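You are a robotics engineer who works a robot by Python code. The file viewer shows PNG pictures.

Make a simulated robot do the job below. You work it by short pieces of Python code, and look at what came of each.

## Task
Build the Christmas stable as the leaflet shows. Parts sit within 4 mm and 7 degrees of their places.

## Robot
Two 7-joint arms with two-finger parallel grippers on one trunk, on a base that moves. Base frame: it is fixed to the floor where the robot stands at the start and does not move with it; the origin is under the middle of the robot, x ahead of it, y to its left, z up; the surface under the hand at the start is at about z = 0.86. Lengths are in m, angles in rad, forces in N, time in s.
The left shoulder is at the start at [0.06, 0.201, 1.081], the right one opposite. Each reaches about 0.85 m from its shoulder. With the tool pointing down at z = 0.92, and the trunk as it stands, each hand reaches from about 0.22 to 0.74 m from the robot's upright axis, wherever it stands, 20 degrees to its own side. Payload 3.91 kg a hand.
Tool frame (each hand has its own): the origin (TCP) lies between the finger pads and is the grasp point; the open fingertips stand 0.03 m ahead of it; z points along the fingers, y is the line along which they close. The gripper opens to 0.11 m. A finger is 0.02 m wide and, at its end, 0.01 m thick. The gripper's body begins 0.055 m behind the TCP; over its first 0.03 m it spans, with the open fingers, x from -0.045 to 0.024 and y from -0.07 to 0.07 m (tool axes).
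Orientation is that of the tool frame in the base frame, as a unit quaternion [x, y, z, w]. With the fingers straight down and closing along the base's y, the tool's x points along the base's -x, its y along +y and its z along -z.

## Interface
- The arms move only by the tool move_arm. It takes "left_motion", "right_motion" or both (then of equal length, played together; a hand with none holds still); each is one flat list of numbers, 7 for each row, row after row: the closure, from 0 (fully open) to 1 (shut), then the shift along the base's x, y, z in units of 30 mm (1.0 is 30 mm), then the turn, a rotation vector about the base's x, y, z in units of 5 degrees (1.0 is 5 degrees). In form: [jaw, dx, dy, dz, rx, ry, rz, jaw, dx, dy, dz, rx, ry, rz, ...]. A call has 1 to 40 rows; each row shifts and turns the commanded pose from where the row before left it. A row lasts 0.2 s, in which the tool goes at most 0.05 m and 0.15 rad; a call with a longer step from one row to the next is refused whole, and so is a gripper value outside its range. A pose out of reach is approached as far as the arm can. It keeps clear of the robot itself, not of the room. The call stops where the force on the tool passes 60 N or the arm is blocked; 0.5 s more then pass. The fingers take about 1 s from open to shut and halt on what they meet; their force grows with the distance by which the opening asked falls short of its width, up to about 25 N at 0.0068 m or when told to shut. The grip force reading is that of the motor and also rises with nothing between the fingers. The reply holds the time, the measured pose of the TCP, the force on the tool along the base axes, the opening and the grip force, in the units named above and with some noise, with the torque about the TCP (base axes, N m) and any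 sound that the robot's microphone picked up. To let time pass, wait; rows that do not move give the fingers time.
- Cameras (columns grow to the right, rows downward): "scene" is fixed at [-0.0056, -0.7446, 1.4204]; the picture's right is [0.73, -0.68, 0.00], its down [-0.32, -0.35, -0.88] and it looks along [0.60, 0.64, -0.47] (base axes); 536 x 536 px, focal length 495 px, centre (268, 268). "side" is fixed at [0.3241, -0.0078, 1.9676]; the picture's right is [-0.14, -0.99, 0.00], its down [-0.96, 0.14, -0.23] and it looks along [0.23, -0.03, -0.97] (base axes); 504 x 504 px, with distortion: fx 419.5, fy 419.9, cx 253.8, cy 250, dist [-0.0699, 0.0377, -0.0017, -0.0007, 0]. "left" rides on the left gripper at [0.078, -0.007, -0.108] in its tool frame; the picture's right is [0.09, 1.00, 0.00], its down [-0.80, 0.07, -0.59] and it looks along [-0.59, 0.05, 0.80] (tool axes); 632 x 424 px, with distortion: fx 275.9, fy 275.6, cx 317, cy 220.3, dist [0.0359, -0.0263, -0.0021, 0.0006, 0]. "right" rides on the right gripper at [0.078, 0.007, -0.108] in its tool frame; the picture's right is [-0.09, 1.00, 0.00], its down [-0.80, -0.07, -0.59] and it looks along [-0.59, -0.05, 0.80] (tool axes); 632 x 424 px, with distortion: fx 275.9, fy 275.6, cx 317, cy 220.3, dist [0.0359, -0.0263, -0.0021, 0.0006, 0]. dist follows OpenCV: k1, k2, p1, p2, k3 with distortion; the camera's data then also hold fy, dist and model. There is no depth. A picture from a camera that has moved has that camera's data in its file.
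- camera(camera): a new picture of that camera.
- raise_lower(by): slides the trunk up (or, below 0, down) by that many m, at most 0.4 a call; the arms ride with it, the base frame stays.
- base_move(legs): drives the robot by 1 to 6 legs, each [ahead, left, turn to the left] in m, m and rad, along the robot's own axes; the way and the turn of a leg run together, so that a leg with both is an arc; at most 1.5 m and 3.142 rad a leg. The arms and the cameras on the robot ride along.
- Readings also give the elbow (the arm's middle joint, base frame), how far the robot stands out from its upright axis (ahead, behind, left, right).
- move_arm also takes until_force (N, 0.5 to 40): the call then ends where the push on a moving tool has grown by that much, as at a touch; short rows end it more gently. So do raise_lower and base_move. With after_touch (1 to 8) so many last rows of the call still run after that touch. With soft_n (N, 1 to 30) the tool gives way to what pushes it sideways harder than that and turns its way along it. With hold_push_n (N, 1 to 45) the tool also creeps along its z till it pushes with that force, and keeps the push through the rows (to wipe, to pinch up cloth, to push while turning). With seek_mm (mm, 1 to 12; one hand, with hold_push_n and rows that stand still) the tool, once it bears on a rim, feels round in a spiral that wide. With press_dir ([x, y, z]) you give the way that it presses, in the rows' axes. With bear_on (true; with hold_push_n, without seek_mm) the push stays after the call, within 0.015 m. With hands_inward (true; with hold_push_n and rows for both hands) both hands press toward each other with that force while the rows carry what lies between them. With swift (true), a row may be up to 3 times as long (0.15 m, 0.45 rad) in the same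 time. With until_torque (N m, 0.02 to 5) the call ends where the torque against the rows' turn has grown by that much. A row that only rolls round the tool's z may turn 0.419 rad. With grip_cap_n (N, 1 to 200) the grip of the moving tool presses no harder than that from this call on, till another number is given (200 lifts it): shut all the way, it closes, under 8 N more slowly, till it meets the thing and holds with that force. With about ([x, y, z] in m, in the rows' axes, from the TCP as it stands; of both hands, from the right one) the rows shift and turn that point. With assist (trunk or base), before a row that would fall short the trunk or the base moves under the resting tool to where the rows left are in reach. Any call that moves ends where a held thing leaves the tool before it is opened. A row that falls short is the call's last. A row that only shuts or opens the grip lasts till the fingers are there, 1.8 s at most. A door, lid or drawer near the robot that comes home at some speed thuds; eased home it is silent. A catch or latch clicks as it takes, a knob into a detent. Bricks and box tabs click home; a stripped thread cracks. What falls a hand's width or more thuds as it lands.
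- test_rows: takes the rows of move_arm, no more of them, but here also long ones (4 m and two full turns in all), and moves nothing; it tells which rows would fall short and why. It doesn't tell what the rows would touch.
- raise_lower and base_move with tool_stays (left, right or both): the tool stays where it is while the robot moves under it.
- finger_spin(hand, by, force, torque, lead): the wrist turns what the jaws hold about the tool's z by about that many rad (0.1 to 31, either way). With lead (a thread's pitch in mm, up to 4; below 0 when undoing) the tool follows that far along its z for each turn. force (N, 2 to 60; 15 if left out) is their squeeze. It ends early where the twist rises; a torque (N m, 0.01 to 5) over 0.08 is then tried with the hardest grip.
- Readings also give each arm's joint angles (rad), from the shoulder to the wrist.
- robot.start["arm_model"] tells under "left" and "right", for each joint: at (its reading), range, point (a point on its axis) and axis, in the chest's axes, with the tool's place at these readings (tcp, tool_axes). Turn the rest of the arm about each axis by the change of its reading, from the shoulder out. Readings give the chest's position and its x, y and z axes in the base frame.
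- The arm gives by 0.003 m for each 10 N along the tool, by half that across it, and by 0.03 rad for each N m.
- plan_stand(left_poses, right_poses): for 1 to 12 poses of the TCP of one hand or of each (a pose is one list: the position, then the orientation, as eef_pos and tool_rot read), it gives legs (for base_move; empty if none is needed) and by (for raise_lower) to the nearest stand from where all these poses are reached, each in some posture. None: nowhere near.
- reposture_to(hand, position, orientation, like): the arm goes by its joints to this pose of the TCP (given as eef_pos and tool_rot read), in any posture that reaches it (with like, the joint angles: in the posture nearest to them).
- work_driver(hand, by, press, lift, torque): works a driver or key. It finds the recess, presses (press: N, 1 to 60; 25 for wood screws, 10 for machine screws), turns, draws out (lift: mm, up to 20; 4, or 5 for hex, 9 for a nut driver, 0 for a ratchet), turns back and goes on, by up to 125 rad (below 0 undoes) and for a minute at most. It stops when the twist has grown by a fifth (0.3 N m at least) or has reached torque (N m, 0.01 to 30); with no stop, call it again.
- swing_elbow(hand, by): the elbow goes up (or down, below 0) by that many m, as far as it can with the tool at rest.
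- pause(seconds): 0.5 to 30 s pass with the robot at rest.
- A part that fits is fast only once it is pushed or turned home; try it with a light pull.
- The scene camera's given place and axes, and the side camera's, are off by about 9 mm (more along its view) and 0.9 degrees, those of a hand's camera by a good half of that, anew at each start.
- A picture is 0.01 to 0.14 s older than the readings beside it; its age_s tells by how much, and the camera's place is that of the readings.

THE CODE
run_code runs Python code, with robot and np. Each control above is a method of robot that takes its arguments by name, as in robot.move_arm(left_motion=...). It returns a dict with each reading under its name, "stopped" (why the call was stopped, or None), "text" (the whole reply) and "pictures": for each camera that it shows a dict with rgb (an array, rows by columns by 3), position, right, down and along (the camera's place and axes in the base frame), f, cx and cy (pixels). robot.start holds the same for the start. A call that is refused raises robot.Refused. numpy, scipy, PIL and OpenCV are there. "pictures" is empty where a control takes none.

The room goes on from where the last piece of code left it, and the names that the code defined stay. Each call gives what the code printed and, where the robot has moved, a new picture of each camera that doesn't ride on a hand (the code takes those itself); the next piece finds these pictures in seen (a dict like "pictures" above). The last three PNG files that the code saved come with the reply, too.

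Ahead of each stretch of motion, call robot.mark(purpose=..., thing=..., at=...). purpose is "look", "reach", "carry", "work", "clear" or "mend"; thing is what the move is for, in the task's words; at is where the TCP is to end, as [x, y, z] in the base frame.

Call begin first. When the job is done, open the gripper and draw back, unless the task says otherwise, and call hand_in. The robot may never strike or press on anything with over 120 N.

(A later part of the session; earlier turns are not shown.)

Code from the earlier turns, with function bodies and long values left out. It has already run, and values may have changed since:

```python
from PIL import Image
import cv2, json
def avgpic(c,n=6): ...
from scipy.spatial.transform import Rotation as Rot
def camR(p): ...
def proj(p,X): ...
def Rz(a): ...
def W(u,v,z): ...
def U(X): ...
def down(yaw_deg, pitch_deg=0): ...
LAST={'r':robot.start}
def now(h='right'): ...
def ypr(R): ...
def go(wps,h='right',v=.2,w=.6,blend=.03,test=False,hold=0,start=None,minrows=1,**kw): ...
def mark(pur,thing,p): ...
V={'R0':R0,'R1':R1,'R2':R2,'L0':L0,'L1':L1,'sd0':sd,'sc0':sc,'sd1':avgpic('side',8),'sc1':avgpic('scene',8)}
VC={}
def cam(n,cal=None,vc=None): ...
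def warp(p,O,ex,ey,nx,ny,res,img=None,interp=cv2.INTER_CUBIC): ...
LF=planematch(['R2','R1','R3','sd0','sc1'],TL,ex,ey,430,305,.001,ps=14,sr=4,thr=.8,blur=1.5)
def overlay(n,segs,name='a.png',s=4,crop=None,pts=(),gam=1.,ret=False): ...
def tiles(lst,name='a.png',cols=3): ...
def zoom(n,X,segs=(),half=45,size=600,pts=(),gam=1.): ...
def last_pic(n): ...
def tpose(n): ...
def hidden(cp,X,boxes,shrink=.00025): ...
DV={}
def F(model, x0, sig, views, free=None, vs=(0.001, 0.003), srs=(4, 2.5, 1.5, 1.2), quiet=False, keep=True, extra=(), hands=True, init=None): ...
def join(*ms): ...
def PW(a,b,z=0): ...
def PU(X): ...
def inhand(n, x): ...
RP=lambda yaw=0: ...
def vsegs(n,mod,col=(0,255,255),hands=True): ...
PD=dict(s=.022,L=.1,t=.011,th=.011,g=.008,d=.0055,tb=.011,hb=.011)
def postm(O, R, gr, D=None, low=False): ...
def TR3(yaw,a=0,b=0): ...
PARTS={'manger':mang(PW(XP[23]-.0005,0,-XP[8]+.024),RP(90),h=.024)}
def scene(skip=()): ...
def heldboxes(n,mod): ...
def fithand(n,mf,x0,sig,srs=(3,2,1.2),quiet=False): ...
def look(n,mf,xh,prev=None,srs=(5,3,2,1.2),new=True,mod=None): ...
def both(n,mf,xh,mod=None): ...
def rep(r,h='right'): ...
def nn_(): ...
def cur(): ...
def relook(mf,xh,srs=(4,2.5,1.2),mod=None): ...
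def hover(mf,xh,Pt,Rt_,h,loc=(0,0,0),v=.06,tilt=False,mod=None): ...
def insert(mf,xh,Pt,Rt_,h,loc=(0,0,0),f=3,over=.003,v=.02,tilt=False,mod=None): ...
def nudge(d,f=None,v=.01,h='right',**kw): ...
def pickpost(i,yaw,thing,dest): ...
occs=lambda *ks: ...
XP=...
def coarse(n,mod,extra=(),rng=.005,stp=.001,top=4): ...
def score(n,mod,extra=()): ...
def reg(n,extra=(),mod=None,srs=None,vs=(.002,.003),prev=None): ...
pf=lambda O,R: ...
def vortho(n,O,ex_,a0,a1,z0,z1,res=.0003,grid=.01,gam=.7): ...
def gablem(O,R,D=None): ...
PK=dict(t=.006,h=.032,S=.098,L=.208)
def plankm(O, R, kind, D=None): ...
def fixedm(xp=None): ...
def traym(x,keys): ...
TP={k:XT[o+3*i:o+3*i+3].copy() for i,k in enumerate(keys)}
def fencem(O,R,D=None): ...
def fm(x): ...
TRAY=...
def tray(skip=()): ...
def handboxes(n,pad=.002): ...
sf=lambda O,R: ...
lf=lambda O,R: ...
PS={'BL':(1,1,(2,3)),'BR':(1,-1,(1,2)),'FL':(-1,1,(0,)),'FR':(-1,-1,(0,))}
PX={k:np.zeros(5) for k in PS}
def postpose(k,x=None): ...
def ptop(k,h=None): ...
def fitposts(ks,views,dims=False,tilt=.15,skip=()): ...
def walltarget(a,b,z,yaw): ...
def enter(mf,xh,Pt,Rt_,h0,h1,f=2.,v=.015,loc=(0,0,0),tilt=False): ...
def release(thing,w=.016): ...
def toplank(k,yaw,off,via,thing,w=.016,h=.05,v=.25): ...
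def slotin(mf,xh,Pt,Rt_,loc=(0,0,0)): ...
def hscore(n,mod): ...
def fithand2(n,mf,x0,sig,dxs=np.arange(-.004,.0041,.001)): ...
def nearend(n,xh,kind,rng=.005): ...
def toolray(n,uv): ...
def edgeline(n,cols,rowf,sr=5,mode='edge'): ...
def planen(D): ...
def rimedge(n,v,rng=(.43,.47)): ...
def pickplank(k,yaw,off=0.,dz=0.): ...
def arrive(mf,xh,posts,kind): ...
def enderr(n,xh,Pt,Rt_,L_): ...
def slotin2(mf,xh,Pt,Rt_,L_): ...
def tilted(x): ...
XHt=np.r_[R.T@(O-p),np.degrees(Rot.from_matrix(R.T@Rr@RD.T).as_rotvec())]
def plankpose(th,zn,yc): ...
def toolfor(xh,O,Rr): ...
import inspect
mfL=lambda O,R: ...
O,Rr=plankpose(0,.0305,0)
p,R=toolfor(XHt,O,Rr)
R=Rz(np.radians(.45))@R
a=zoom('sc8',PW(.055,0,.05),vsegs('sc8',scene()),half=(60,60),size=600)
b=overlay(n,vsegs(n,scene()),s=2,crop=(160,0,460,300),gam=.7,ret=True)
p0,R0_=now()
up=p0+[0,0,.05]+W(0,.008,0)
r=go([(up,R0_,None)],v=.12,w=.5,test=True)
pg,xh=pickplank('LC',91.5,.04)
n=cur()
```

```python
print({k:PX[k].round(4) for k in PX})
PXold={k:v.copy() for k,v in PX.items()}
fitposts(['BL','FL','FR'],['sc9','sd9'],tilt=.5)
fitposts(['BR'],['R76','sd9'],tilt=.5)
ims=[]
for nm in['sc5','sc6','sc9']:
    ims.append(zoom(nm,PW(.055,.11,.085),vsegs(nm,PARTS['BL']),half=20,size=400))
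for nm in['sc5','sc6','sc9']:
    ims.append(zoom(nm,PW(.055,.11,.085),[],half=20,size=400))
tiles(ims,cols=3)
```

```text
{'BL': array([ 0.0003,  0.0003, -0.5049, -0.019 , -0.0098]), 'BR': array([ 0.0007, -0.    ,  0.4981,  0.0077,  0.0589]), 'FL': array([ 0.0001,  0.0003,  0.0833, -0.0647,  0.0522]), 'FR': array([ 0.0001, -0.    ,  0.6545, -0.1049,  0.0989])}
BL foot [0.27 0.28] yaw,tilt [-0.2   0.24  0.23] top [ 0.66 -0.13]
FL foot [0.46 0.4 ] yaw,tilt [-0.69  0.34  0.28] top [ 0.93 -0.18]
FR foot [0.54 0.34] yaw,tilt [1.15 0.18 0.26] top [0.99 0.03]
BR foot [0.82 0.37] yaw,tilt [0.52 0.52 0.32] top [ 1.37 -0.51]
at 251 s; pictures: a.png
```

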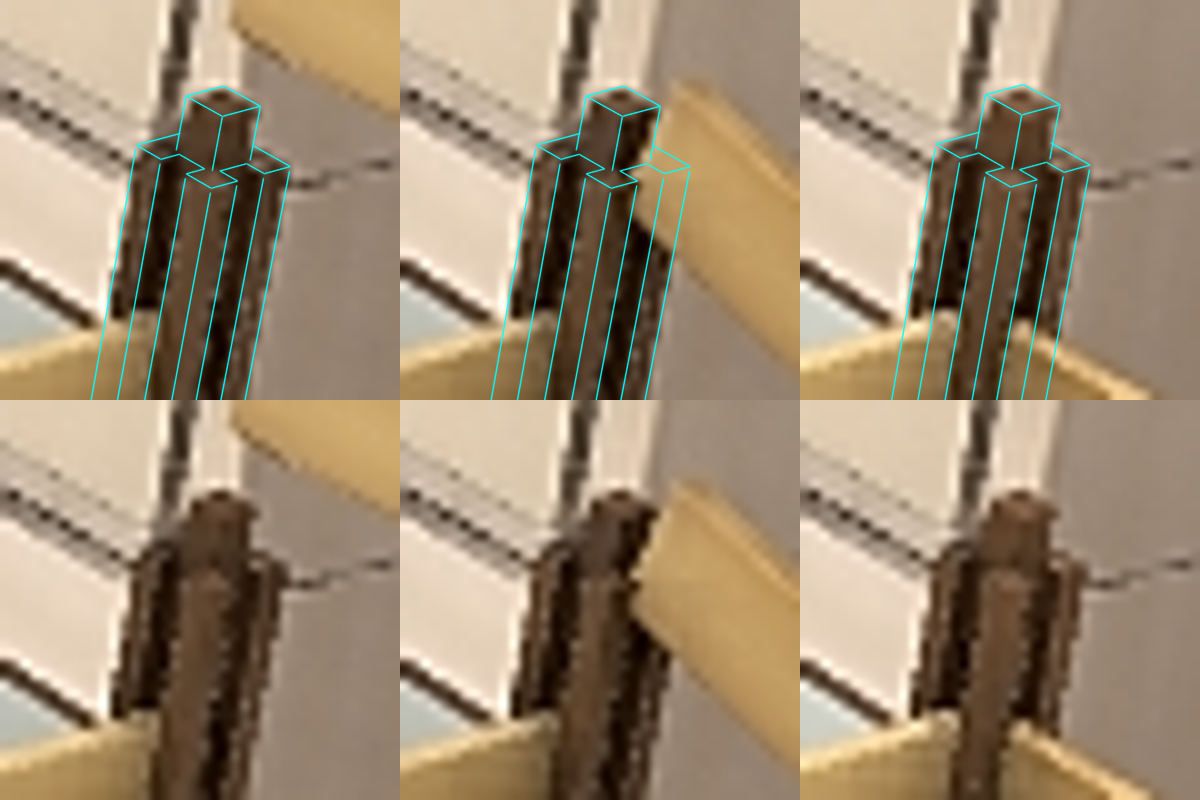

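```python
for k in PXold: PX[k]=PXold[k].copy(); PARTS[k]=postm(*postpose(k),PS[k][2])
def shift(n1,n2,X,hx=10,hy=10):
    q=np.round(proj(cam(n1),X)[0]).astype(int)
    g=lambda n: cv2.GaussianBlur(V[n]['rgb'].astype(np.float32).mean(2),(0,0),.8)
    a,b=g(n1),g(n2); sl=(slice(q[1]-hy,q[1]+hy),slice(q[0]-hx,q[0]+hx))
    gy,gx=np.gradient((a+b)/2); M=np.c_[gx[sl].ravel(),gy[sl].ravel(),a[sl].ravel(),np.ones(a[sl].size)]
    s=np.linalg.lstsq(M,(a-b)[sl].ravel(),rcond=None)[0]; return s[:2].round(2)
for nm,X in dict(BLtop=PW(.05,.115,.104),FLtop=PW(-.055,.11,.1),FRtop=PW(-.055,-.11,.1),fsock=PW(-.093,.13,0),tsock=PW(-.089,-.125,0),dish=W(.53,-.16,.87)).items():
    print(nm,shift('sc5','sc9',X,6,7),shift('sc6','sc9',X,6,7))
print(DV['sc5'],DV['sc6'],DV['sc9'])
```

```text
BLtop [-0.03  0.13] [-0.05  0.05]
FLtop [-0.02 -0.02] [-0.01 -0.03]
FRtop [ 0.21 -0.02] [ 0.1  -0.01]
fsock [-0.03 -0.07] [-0.01 -0.07]
tsock [ 0.01 -0.02] [ 0.01 -0.01]
dish [-0.04  0.04] [-0.03  0.06]
[ 0.0005  0.0001  0.0013 -0.0027  0.0023 -0.0012] [ 0.0005  0.0001  0.0013 -0.0027  0.0023 -0.0012] [ 0.0018  0.0014  0.0003 -0.0002  0.0056  0.0019]
at 251 s; pictures: none, as the robot has not moved
```

```python
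DV['sc9']=DV['sc6'].copy(); VC['sc9']=VC['sc6'].copy(); DV['sd9']=DV['sd0'].copy(); VC['sd9']=VC['sd0'].copy()
O,Rr=plankpose(1.5,.117,0); ph,Rh=toolfor(xh,O,Rr); print(U(ph),ypr(Rh))
pf,_=toolfor(xh,*plankpose(0,.0622,0))
mark('carry','third back plank',pf)
p0,R0_=now()
r=go([(p0+[0,0,.06],R0_,None),(W(.56,.22,1.07),None,None),(W(.82,-.17,1.095),Rh,None),(ph+[0,0,.02],Rh,None),(ph,Rh,None)],v=.22,w=.6,blend=.035,hold=2)
xh=arrive(mfL,xh,['BR'],'L')
n=cur(); O,Rr=inhand(n,xh)
def ends(n,xh):
    O,Rr=inhand(n,xh)
    for s,k in((-1,'BR'),(1,'BL')): e=PU(O+Rr@[s*PK['L']/2,0,0]); t=PU(ptop(k)); print(k,'across %.1f along %.1f z %.1f'%((e[0]-t[0])*1e3,(e[1]-t[1]+s*(.1098-PK['L']/2))*1e3,e[2]*1e3))
ends(n,xh)
overlay(n,both(n,mfL,xh),'a.png',s=2,crop=(160,0,480,270),gam=.7)
```

```text
[ 0.8837 -0.2408  1.0605] [91.2537  1.6068 -0.1262]
t 256.0 uvz [ 0.8841 -0.2414  1.0588] ypr [91.4  1.5 -0.1] F [ 0.5 -0.8 -0.4] T [ 0.01 -0.02  0.01] w 0.0047 g 25.0 q [ 1.44  0.67 -0.7   0.84  0.58  1.44 -2.2 ]  
 end peaks [(-2.5, 52.5), (-0.1, 88.1)] x -0.03895
[-0.039   0.0001  0.0513 -0.109   0.094   0.2315]
 reg R79 score [0.56, 0.56, 0.55, 0.55] [-1.5  1.  -0.1] [-0.08  0.35 -0.07]
BR foot [0.99 0.2 ] yaw,tilt [ 0.8  -0.05  0.14] top [1.22 0.28]
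BR across -1.4 along 0.7 z 115.7
BL across -1.4 along 0.6 z 120.2
at 256 s; pictures: scene, side, a.png
```

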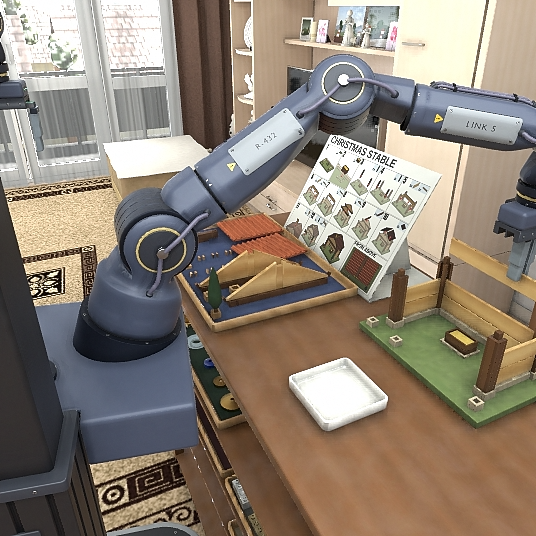

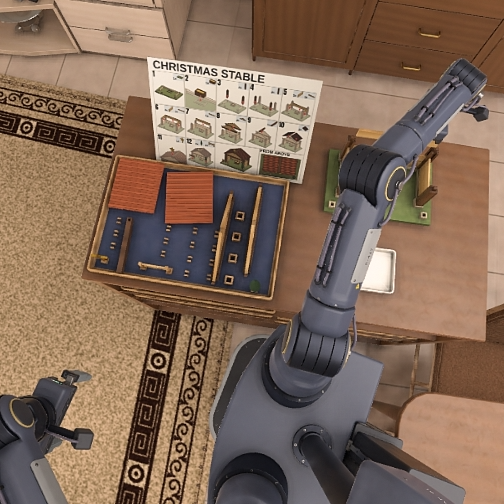

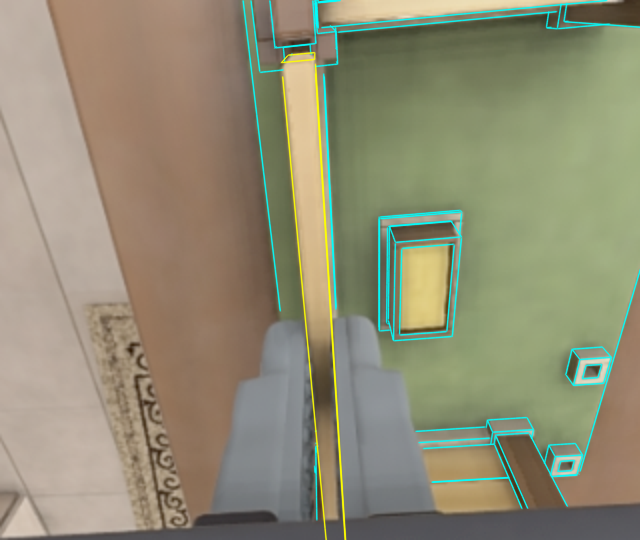

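```python
def pmove(d,f=None,v=.015,first=.5,hold=0,dR=None):
    p0,R0_=now(); D=RP(0)@np.array(d); kw={} if f is None else {'until_force':f}
    R=R0_ if dR is None else dR@R0_
    return go([(p0+np.r_[D[:2],D[2]*first],R,None),(p0+D,R,None)],v=v,blend=.001,start=(p0,R0_),hold=hold,**kw)
r=pmove([.0014,-.0007,-.005],hold=1)
n=relook(mfL,xh); fitposts(['BR'],[n]); ends(n,xh)
V['sc10']=avgpic('scene',10); DV['sc10']=DV['sc6'].copy(); VC['sc10']=VC['sc6'].copy()
O,Rr=inhand(n,xh)
a=zoom(n,ptop('BR'),both(n,mfL,xh),half=35,size=500,gam=.7)
b=zoom('sc10',PW(.055,.1,.11),vsegs('sc10',join(scene(),mfL(O,Rr))),half=25,size=500)
tiles([a,b],cols=2)
x=F(lambda x:plankm(O+RP(0)@[x[0],0,x[1]],Rr,'L'),[0,0],[.001,.0003],['sc10'],free=[],extra=scene()[2],srs=(2,1.2))
```

```text
t 257.6 uvz [ 0.8848 -0.2416  1.055 ] ypr [91.5  1.5 -0.2] F [-0.8  0.6 -0.1] T [ 0.02 -0.    0.  ] w 0.0047 g 24.9 q [ 1.45  0.68 -0.7   0.83  0.58  1.43 -2.2 ]  
 reg R80 score [0.58, 0.58, 0.58, 0.58] [-0.5  1.4 -0.1] [-0.22  0.39 -0.04]
BR foot [1.23 0.32] yaw,tilt [ 0.65 -0.09  0.17] top [1.52 0.48]
BR across 0.1 along 0.5 z 111.7
BL across 0.2 along 0.6 z 115.9
fit [ 0.0012 -0.0001] 
 +- [0.0004 0.0002]
 n 94 med 0.32 inl 0.7
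at 258 s; pictures: scene, side, a.png
```

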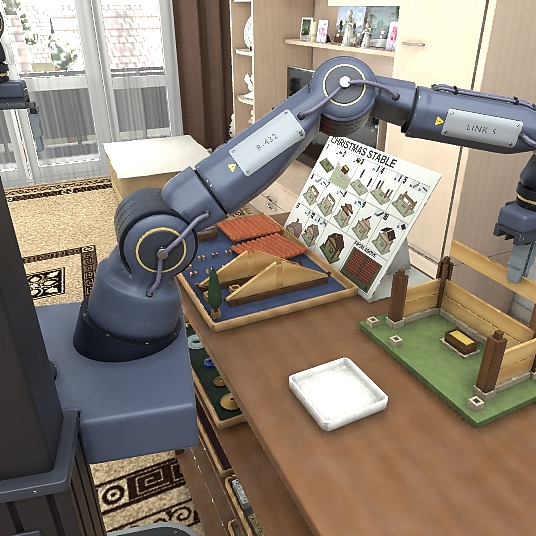

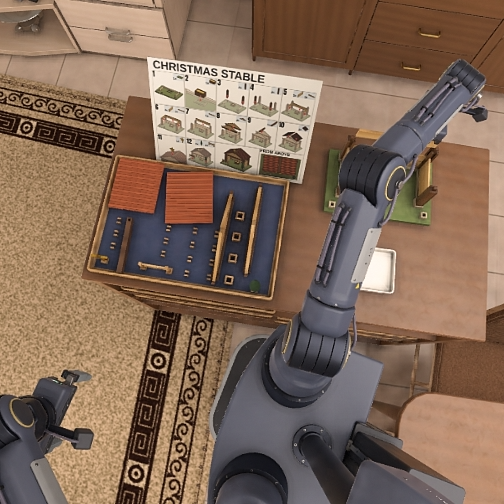

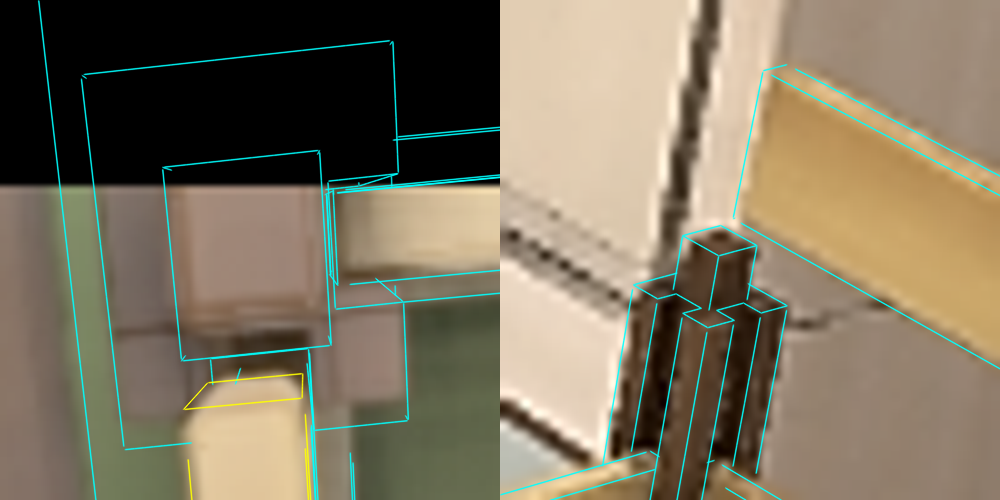

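```python
print(PD)
n=cur()
PXs=PX['BR'].copy()
res=[]
for dy in(0,-.001,-.002):
    def m(x): return postm(*postpose('BR',x),PS['BR'][2])
    x0=np.array([.0005,dy,.5,0,0])
    hb=[]
    x=F(m,x0,[.001,.001,1,.01,.01],[n],free=[],extra=scene(skip=['BR'])[2],srs=(2,1.5,1.2)); res.append(x)
ims=[zoom(n,ptop('BR')+W(0,.004,0),[],half=(35,25),size=600,gam=.7)]
for x in res: ims.append(zoom(n,ptop('BR')+W(0,.004,0),vsegs(n,m(x)),half=(35,25),size=600,gam=.7))
tiles(ims,cols=2)
```

```text
{'s': 0.02, 'L': np.float64(0.09668487015620524), 't': np.float64(0.009588282615373851), 'th': np.float64(0.011798848869325676), 'g': np.float64(0.006758259376417413), 'd': np.float64(0.004632677896044081), 'tb': 0.011, 'hb': 0.011}
fit [ 0.0003  0.0005  0.3064 -0.0001 -0.0002] 
 +- [0.0001 0.0002 0.91   0.01   0.01  ]
 n 25 med 0.57 inl 0.44
fit [ 0.0003 -0.0007  1.1972 -0.0003 -0.0002] 
 +- [0.0001 0.0001 0.5944 0.01   0.01  ]
 n 38 med 0.47 inl 0.55
fit [ 0.0003 -0.0024  0.3541 -0.0001 -0.0003] 
 +- [0.0001 0.0001 0.8413 0.01   0.01  ]
 n 34 med 0.51 inl 0.5
at 258 s; pictures: a.png
```

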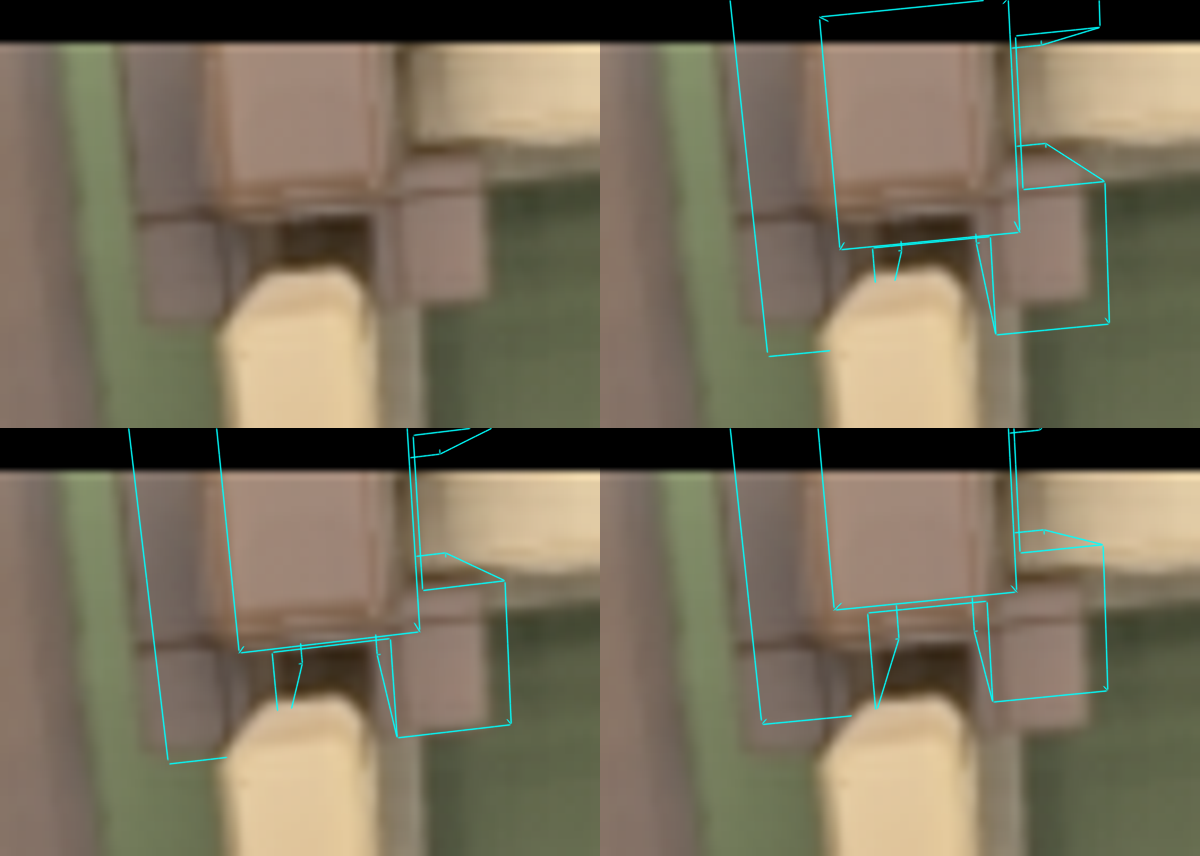

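```python
PX['BR']=np.array([.0007,0,.5,.55,.33]); PARTS['BR']=postm(*postpose('BR'),PS['BR'][2]); print((PU(ptop('BR'))[:2]-[XP[4],-XP[5]])*1e3)
p0,R0_=now(); D=RP(0)@np.array([-.0003,-.001,0])
r=go([(p0+D+[0,0,-.002],R0_,None),(p0+D+[0,0,-.0225],R0_,None)],v=.012,blend=.001,start=(p0,R0_),until_force=1.3)
rr=robot.pause(seconds=.5) if False else None
n=relook(mfL,xh); ends(n,xh)
V['sc11']=avgpic('scene',10); DV['sc11']=DV['sc6'].copy(); VC['sc11']=VC['sc6'].copy()
O,Rr=inhand(n,xh)
a=zoom(n,ptop('BR'),both(n,mfL,xh),half=35,size=500,gam=.7)
b=zoom('sc11',PW(.055,.1,.1),vsegs('sc11',join(scene(),mfL(O,Rr))),half=25,size=500)
c=zoom('sc11',PW(.055,.1,.1),[],half=25,size=500)
tiles([a,b,c],cols=3); print(LAST['r']['right_wrist_torque'],LAST['r']['right_wrist_force'])
```

```text
[ 1.2569 -0.9281]
t 260.3 uvz [ 0.8868 -0.2431  1.0314] ypr [91.5  1.4 -0.2] F [ 0.7 -0.3 -0.2] T [-0.01  0.05 -0.01] w 0.0047 g 25.6 q [ 1.43  0.71 -0.73  0.87  0.61  1.39 -2.22]  
 reg R81 score [0.54, 0.54, 0.54, 0.54] [-3.3  1.7  0.8] [-0.06  0.39 -0.07]
BR across -0.6 along 0.6 z 89.0
BL across -0.6 along -0.7 z 93.4
[0.01, 0.05, -0.01] [0.6, -0.5, -0.2]
at 260 s; pictures: scene, side, a.png
```

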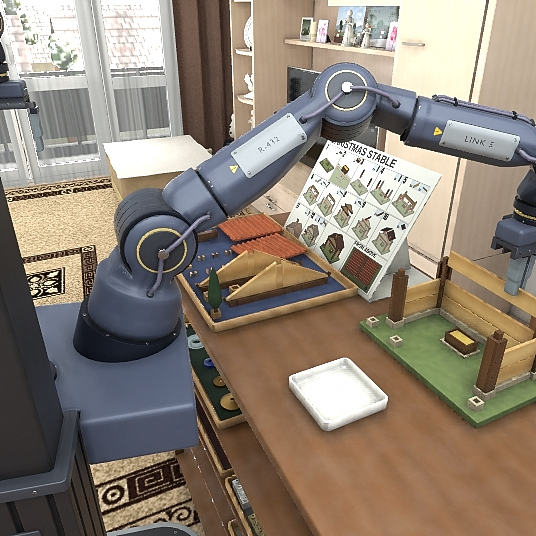

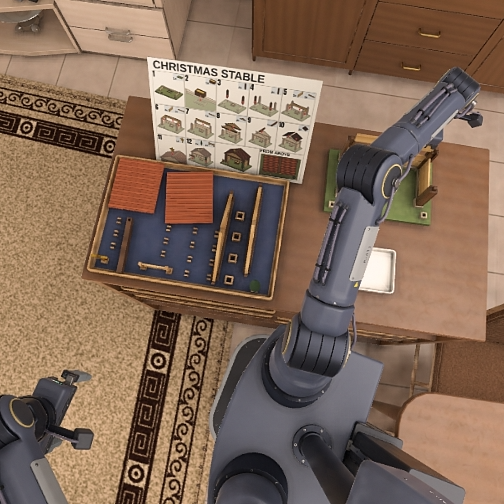

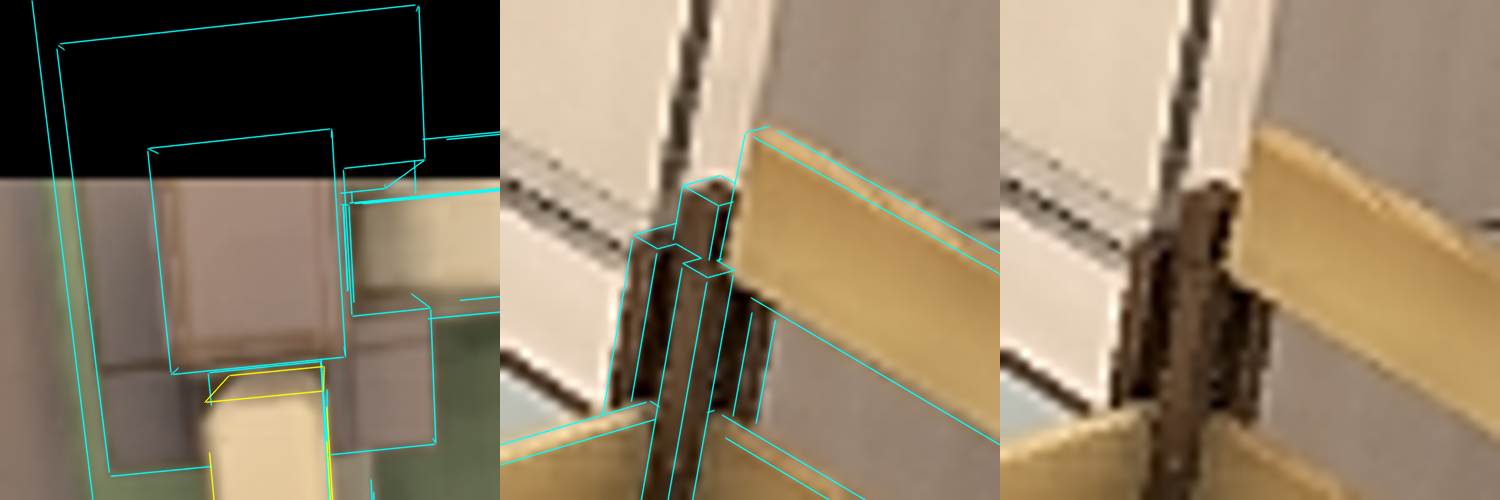

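```python
p0,R0_=tpose(cur()); O,Rr=inhand(cur(),xh)
dR=Rot.from_rotvec(Rr[:,1]*np.radians(1.2)).as_matrix()
print(((dR@Rr)[:,0]))
O2=O.copy(); O2[2]=PW(0,0,.0605)[2]; O2+=RP(0)@[.0003,0,0]
p=O2+dR@(p0-O); R=dR@R0_
r=go([(p+[0,0,.012],R,None),(p,R,None)],v=.025,w=.1,start=(p0,R0_),blend=.003,until_force=3.5)
n=relook(mfL,xh); ends(n,xh)
```

```text
[0.2779 0.9606 0.0003]
t 262.9 uvz [ 0.8857 -0.2418  1.0049] ypr [91.3  0.2  0. ] F [-0.   0.8  0.8] T [-0.02 -0.02 -0.01] w 0.0047 g 25.4 q [ 1.42  0.74 -0.73  0.9   0.61  1.31 -2.22] STOP stopped in row 9 (right hand): the force on the tool changed by as much as  
 reg R82 score [0.52, 0.52, 0.52, 0.51] [-2.5  0.9  1.1] [-0.38  0.13  0.11]
BR across -0.9 along -0.2 z 64.4
BL across -1.0 along -1.5 z 63.5
at 263 s; pictures: scene, side
```

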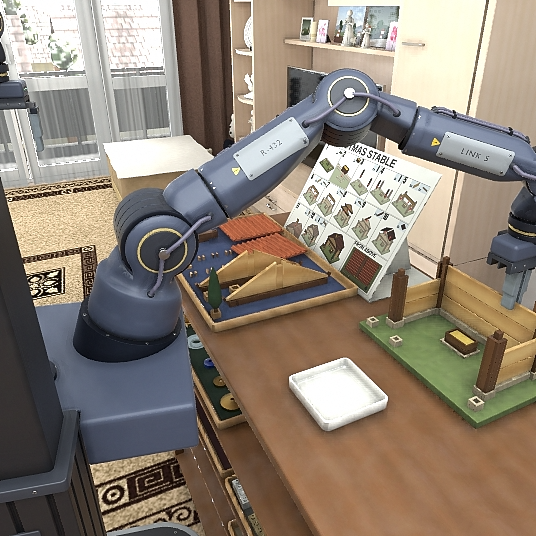

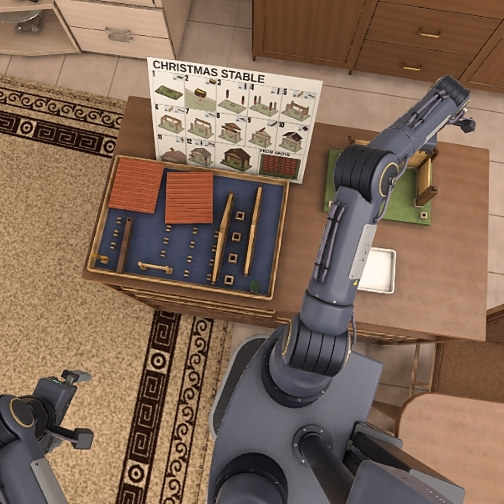

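```python
pr,Rr_=release('third back plank',.014)
n=nn_(); last_pic(n); PARTS['wB3']=plankm(*walltarget('BR','BL',.0622,90),'L'); reg(n,mod=scene()); fitposts(['BR'],[n],tilt=.5)
V['sc12']=avgpic('scene',8); DV['sc12']=DV['sc6'].copy(); VC['sc12']=VC['sc6'].copy()
a=zoom('sc12',PW(.055,0,.05),vsegs('sc12',scene()),half=(60,60),size=600)
b=overlay(n,vsegs(n,scene()),s=2,crop=(160,0,460,300),gam=.7,ret=True)
tiles([a,b],cols=2)
print([k for k in V]); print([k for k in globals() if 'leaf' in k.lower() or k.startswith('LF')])
import os; print(sorted(os.listdir('.')))
```

```text
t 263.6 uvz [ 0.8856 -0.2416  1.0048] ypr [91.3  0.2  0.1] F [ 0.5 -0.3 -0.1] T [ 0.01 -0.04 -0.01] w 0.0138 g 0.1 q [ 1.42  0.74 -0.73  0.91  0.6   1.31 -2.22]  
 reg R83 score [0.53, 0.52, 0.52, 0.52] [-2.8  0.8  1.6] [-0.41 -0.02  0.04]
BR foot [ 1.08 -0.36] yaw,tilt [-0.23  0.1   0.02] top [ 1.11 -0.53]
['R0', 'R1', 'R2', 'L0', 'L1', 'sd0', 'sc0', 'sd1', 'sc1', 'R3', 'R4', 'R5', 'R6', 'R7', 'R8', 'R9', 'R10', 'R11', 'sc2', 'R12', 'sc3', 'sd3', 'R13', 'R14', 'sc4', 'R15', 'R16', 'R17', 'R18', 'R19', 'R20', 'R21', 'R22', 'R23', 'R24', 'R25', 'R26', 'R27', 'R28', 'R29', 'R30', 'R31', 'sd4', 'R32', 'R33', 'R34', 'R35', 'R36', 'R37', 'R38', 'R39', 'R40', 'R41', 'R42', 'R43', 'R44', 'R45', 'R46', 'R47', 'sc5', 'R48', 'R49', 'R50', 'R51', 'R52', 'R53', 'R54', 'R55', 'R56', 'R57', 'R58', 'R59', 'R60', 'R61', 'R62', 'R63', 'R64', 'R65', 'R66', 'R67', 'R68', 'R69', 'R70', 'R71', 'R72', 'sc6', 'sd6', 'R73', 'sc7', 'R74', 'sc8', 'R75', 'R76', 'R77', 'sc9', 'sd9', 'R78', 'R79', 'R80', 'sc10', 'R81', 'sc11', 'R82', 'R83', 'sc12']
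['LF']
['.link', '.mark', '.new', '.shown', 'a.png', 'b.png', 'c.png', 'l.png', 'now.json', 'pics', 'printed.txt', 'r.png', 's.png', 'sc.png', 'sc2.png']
at 264 s; pictures: scene, side, a.png
```

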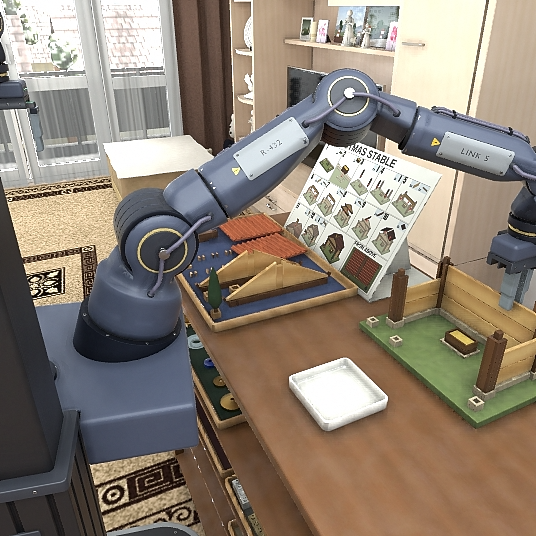

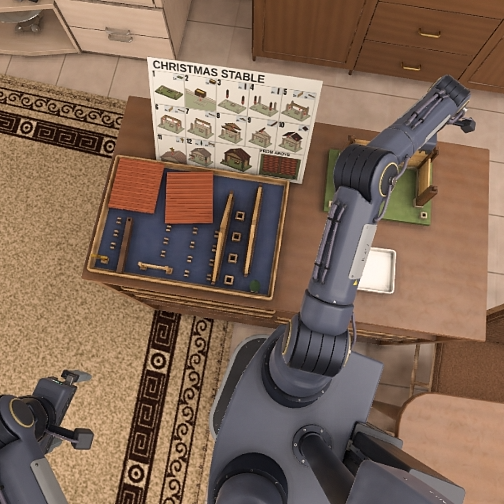

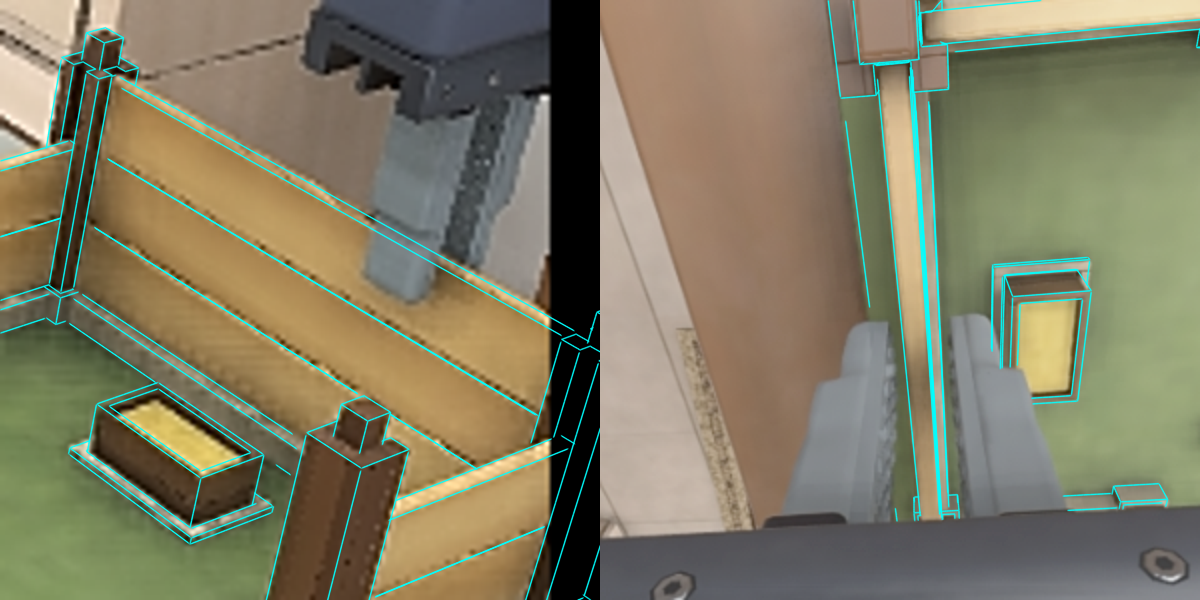

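```python
print(LF); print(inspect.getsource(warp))
O_=W(.939,.43,1.124); ex=W(0,-1,0); ey=W(.788-.939,0,.867-1.124); Lh=np.linalg.norm(ey); ey/=Lh
cs=[O_+a*ex+b*ey for a in(.05,.2,.37) for b in(.15,.27)]
for k in V:
    if k[0]=='R':
        c=cam(k); X=(np.array(cs)-c['position'])@camR(c); q=proj(c,np.array(cs)); ok=(X[:,2]>0)&(q[:,0]>0)&(q[:,0]<632)&(q[:,1]>0)&(q[:,1]<255)&(np.hypot(X[:,0],X[:,1])<1.5*X[:,2])
        if ok.sum(): print(k,ok.astype(int),X[:,2].mean().round(2))
```

```text
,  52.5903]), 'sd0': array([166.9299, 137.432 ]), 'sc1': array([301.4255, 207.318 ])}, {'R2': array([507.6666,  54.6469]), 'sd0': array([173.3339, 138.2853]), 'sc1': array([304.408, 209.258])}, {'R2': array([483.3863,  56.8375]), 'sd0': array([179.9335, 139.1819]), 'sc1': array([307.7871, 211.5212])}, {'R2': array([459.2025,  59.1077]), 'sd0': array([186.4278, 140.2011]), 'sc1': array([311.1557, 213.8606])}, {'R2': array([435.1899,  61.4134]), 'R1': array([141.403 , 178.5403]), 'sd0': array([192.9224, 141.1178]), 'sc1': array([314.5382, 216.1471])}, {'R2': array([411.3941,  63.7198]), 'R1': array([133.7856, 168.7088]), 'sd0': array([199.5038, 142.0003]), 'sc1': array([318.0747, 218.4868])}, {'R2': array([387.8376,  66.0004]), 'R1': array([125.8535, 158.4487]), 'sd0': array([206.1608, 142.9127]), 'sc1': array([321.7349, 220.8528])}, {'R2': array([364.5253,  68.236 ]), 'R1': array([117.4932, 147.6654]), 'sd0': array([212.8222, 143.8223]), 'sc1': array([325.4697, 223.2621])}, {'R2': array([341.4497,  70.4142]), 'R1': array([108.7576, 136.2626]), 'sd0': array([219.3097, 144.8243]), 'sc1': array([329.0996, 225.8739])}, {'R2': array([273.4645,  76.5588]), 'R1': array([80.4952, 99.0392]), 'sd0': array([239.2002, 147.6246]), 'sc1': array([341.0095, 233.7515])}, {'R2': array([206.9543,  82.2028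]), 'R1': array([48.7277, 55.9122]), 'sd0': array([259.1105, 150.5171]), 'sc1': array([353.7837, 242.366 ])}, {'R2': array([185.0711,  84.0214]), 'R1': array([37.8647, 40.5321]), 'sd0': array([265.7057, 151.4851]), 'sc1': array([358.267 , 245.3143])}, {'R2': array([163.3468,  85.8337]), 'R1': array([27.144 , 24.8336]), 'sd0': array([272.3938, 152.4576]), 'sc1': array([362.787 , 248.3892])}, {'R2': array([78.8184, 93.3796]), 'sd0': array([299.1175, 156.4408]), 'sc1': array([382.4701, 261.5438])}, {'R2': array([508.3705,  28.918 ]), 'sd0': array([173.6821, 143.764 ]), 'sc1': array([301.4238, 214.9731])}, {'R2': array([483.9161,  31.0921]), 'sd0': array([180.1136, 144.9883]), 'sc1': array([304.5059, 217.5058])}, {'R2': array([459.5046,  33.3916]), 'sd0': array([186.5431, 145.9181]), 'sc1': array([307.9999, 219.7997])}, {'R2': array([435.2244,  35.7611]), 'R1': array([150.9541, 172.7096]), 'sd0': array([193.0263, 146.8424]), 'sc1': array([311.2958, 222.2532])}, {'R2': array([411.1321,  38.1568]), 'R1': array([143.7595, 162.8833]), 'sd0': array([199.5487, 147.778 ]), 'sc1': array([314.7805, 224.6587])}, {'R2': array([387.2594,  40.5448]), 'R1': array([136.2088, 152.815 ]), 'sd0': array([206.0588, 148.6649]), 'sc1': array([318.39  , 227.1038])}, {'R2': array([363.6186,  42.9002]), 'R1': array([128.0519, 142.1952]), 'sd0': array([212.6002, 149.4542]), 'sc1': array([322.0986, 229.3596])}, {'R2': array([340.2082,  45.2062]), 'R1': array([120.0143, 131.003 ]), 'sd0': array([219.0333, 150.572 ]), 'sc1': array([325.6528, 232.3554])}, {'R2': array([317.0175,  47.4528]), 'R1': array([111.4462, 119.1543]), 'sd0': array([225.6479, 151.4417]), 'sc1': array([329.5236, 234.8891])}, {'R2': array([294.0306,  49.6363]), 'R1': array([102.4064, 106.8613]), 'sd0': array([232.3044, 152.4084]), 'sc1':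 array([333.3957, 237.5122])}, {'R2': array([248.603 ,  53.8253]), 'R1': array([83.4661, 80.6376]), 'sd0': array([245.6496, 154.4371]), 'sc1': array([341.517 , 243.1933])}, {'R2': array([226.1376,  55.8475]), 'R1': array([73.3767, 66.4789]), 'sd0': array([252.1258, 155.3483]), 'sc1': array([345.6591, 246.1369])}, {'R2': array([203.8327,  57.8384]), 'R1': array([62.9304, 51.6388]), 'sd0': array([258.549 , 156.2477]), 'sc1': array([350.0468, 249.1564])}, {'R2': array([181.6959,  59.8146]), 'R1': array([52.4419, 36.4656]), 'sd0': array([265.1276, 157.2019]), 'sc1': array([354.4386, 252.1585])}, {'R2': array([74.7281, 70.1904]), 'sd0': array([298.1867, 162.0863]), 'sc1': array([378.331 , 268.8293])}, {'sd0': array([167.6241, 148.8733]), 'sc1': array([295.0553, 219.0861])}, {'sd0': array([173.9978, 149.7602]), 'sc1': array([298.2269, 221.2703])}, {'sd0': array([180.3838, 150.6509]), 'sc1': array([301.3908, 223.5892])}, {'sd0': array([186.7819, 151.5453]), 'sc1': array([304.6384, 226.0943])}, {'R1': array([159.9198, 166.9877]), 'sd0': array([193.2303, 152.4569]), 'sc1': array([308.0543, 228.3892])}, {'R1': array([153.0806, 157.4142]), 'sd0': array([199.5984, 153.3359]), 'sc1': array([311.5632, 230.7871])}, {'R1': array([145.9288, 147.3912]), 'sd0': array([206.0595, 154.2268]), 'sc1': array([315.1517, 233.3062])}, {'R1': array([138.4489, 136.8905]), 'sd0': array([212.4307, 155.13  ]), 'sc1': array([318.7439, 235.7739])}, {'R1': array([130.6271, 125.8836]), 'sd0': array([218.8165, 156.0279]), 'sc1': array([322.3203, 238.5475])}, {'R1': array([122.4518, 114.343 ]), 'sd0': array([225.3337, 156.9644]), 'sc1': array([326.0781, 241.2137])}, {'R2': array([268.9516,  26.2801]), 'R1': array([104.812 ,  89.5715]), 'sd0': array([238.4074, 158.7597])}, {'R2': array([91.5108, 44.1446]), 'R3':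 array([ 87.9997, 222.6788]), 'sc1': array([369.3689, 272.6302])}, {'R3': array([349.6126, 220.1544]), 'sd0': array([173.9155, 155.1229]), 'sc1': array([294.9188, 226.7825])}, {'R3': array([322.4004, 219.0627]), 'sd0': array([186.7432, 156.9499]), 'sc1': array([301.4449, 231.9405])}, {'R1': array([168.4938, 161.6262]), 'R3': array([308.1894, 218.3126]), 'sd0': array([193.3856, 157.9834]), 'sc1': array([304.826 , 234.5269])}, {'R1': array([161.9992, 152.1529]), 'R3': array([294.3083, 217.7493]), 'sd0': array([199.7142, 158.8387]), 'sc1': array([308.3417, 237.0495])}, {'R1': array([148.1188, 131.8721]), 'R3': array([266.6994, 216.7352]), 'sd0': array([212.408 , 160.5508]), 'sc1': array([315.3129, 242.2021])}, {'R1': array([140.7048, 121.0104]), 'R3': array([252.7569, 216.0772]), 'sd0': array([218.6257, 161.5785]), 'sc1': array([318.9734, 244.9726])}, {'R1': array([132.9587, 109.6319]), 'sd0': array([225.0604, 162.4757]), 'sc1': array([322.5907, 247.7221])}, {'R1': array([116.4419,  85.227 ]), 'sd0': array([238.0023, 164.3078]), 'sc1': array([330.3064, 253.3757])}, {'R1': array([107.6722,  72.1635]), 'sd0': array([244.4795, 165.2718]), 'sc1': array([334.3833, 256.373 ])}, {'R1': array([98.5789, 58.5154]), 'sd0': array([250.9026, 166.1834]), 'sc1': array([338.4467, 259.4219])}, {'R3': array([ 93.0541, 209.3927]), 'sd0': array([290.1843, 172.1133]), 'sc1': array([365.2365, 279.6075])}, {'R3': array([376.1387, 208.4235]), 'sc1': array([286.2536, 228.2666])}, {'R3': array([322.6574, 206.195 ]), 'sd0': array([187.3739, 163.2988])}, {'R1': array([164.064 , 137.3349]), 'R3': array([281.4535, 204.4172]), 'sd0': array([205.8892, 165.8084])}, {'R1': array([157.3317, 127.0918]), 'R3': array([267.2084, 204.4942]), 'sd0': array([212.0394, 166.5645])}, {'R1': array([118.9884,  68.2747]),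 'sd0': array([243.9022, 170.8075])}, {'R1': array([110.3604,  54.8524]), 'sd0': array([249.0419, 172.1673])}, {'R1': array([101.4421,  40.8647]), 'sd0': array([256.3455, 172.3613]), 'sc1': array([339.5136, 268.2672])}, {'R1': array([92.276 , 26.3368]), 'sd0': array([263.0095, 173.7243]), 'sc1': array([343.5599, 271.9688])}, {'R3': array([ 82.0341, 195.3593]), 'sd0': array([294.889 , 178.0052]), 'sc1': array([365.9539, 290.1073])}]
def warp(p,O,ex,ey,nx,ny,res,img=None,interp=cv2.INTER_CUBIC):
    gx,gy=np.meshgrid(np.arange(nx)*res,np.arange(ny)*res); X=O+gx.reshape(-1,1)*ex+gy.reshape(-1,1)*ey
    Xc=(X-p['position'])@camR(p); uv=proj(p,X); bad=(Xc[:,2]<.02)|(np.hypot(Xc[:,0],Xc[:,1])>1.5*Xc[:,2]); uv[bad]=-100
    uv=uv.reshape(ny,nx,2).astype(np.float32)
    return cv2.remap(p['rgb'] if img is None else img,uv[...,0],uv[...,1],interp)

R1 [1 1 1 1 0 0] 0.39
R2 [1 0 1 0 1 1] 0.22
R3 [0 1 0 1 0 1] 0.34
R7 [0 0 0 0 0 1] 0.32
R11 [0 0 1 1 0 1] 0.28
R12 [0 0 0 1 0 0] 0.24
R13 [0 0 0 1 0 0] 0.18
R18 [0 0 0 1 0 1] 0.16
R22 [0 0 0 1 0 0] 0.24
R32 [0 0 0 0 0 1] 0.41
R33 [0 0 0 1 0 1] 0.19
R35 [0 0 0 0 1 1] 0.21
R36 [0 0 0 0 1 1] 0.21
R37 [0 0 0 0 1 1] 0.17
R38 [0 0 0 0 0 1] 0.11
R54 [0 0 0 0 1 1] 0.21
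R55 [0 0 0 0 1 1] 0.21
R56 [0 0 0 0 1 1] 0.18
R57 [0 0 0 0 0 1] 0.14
at 264 s; pictures: none, as the robot has not moved
```

```python
im=warp(cam('R2'),O_+.085*ey,ex,ey,1400,720,.0003); Image.fromarray(im).save('a.png')
```

```text
at 264 s; pictures: a.png
```

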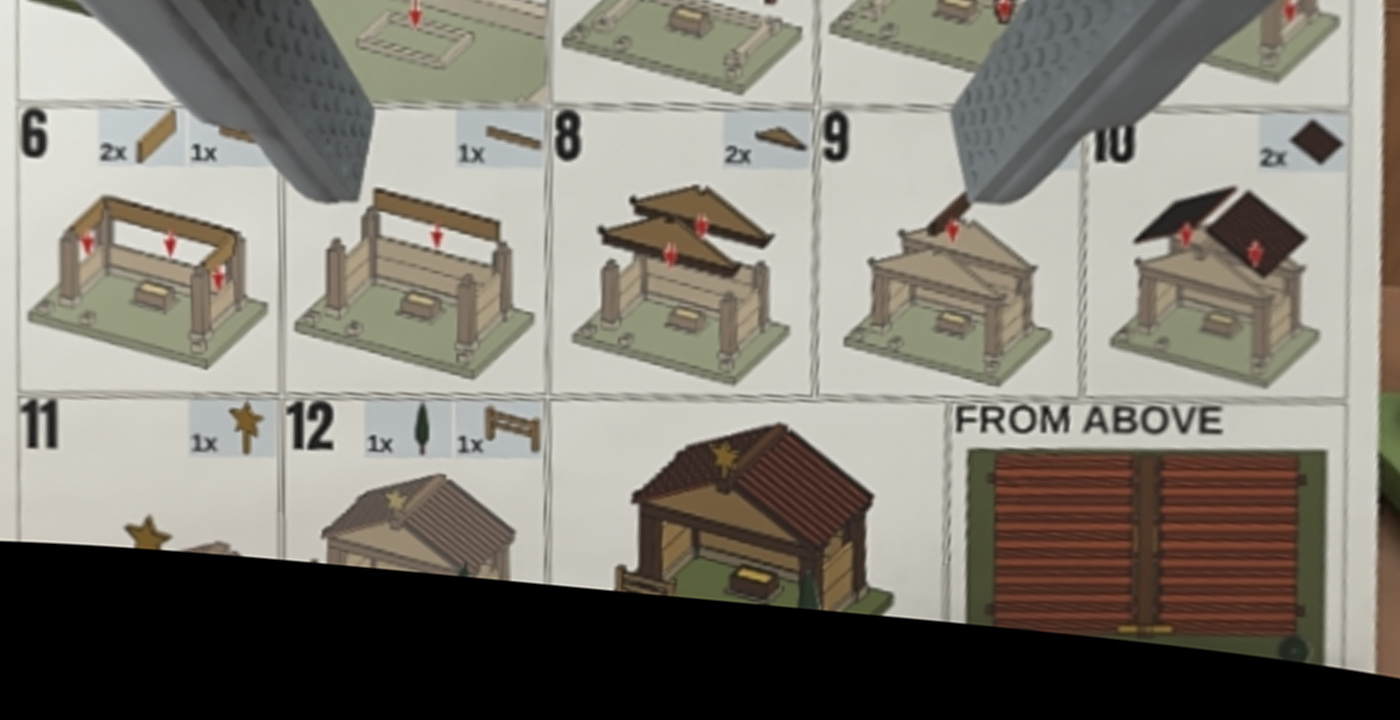

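```python
def best(X,rows=255,k=8,lo=0):
    out=[]
    for nm in V:
        if nm[0]=='R' and int(nm[1:])>=lo:
            c=cam(nm); Y=(X-c['position'])@camR(c); q=proj(c,X)[0]
            if Y[2]>0 and 10<q[0]<622 and 8<q[1]<rows and np.hypot(Y[0],Y[1])<1.5*Y[2] and not hidden(c['position'],X[None],handboxes(nm,0))[0]:
                d=U(c['position']-X); out.append((round(float(np.linalg.norm(d)),3),nm,round(float(np.degrees(np.arctan2(d[1],d[0])))),round(float(np.degrees(np.arcsin(d[2]/np.linalg.norm(d)))))))
    return sorted(out)[:k]
for g in['G1','G2']:
    u,v,y=TP[g]
    for s in(-1,0,1): print(g,s,best(W(u+s*.11,v,.877 if s else .935),k=6))
```

```text
G1 -1 [(0.144, 'R65', -156, 70), (0.204, 'R64', -151, 75), (0.238, 'R13', -11, 53), (0.262, 'R22', -53, 82), (0.285, 'R27', 157, 66), (0.296, 'R12', -13, 61)]
G1 0 [(0.118, 'R46', -148, 42), (0.138, 'R13', -41, 73), (0.153, 'R45', -147, 56), (0.206, 'R12', -47, 78), (0.222, 'R22', -163, 65), (0.232, 'R18', 102, 61)]
G1 1 [(0.162, 'R34', 151, 59), (0.205, 'R33', 150, 64), (0.208, 'R13', -162, 66), (0.274, 'R12', -159, 71), (0.311, 'R39', 156, 37), (0.313, 'R18', 140, 56)]
G2 -1 [(0.168, 'R65', -97, 54), (0.223, 'R64', -97, 62), (0.273, 'R27', -157, 72), (0.278, 'R13', -31, 43), (0.286, 'R22', -63, 65), (0.289, 'R18', 15, 65)]
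G2 0 [(0.118, 'R40', 170, 42), (0.156, 'R39', 165, 56), (0.18, 'R13', -59, 47), (0.205, 'R18', 73, 81), (0.212, 'R64', -140, 41), (0.238, 'R12', -61, 58)]
G2 1 [(0.15, 'R34', -137, 68), (0.193, 'R33', -142, 73), (0.222, 'R13', -114, 59), (0.268, 'R45', -140, 44), (0.271, 'R39', 174, 44), (0.281, 'R18', 162, 68)]
at 264 s; pictures: none, as the robot has not moved
```

```python
def gp(g,s,z): 
    u,v,y=TP[g]; return W(u,v,z)+TR3(y)[:,0]*s
ims=[zoom('R65',gp('G1',-.105,.88),half=50,size=400,gam=.6),zoom('R34',gp('G1',.105,.88),half=50,size=400,gam=.6),zoom('R13',gp('G1',.105,.88),half=40,size=400,gam=.6),zoom('R22',gp('G1',-.105,.88),half=30,size=400,gam=.6),
zoom('R65',gp('G2',-.105,.88),half=50,size=400,gam=.6),zoom('R34',gp('G2',.105,.88),half=50,size=400,gam=.6),zoom('R46',gp('G1',0,.93),half=70,size=400,gam=.6),zoom('R40',gp('G2',0,.93),half=70,size=400,gam=.6)]
tiles(ims,cols=4)
overlay('R65',vsegs('R65',join(TRAY['G1'],TRAY['G2'])),'b.png',s=2,gam=.7)
```

```text
at 264 s; pictures: a.png, b.png
```

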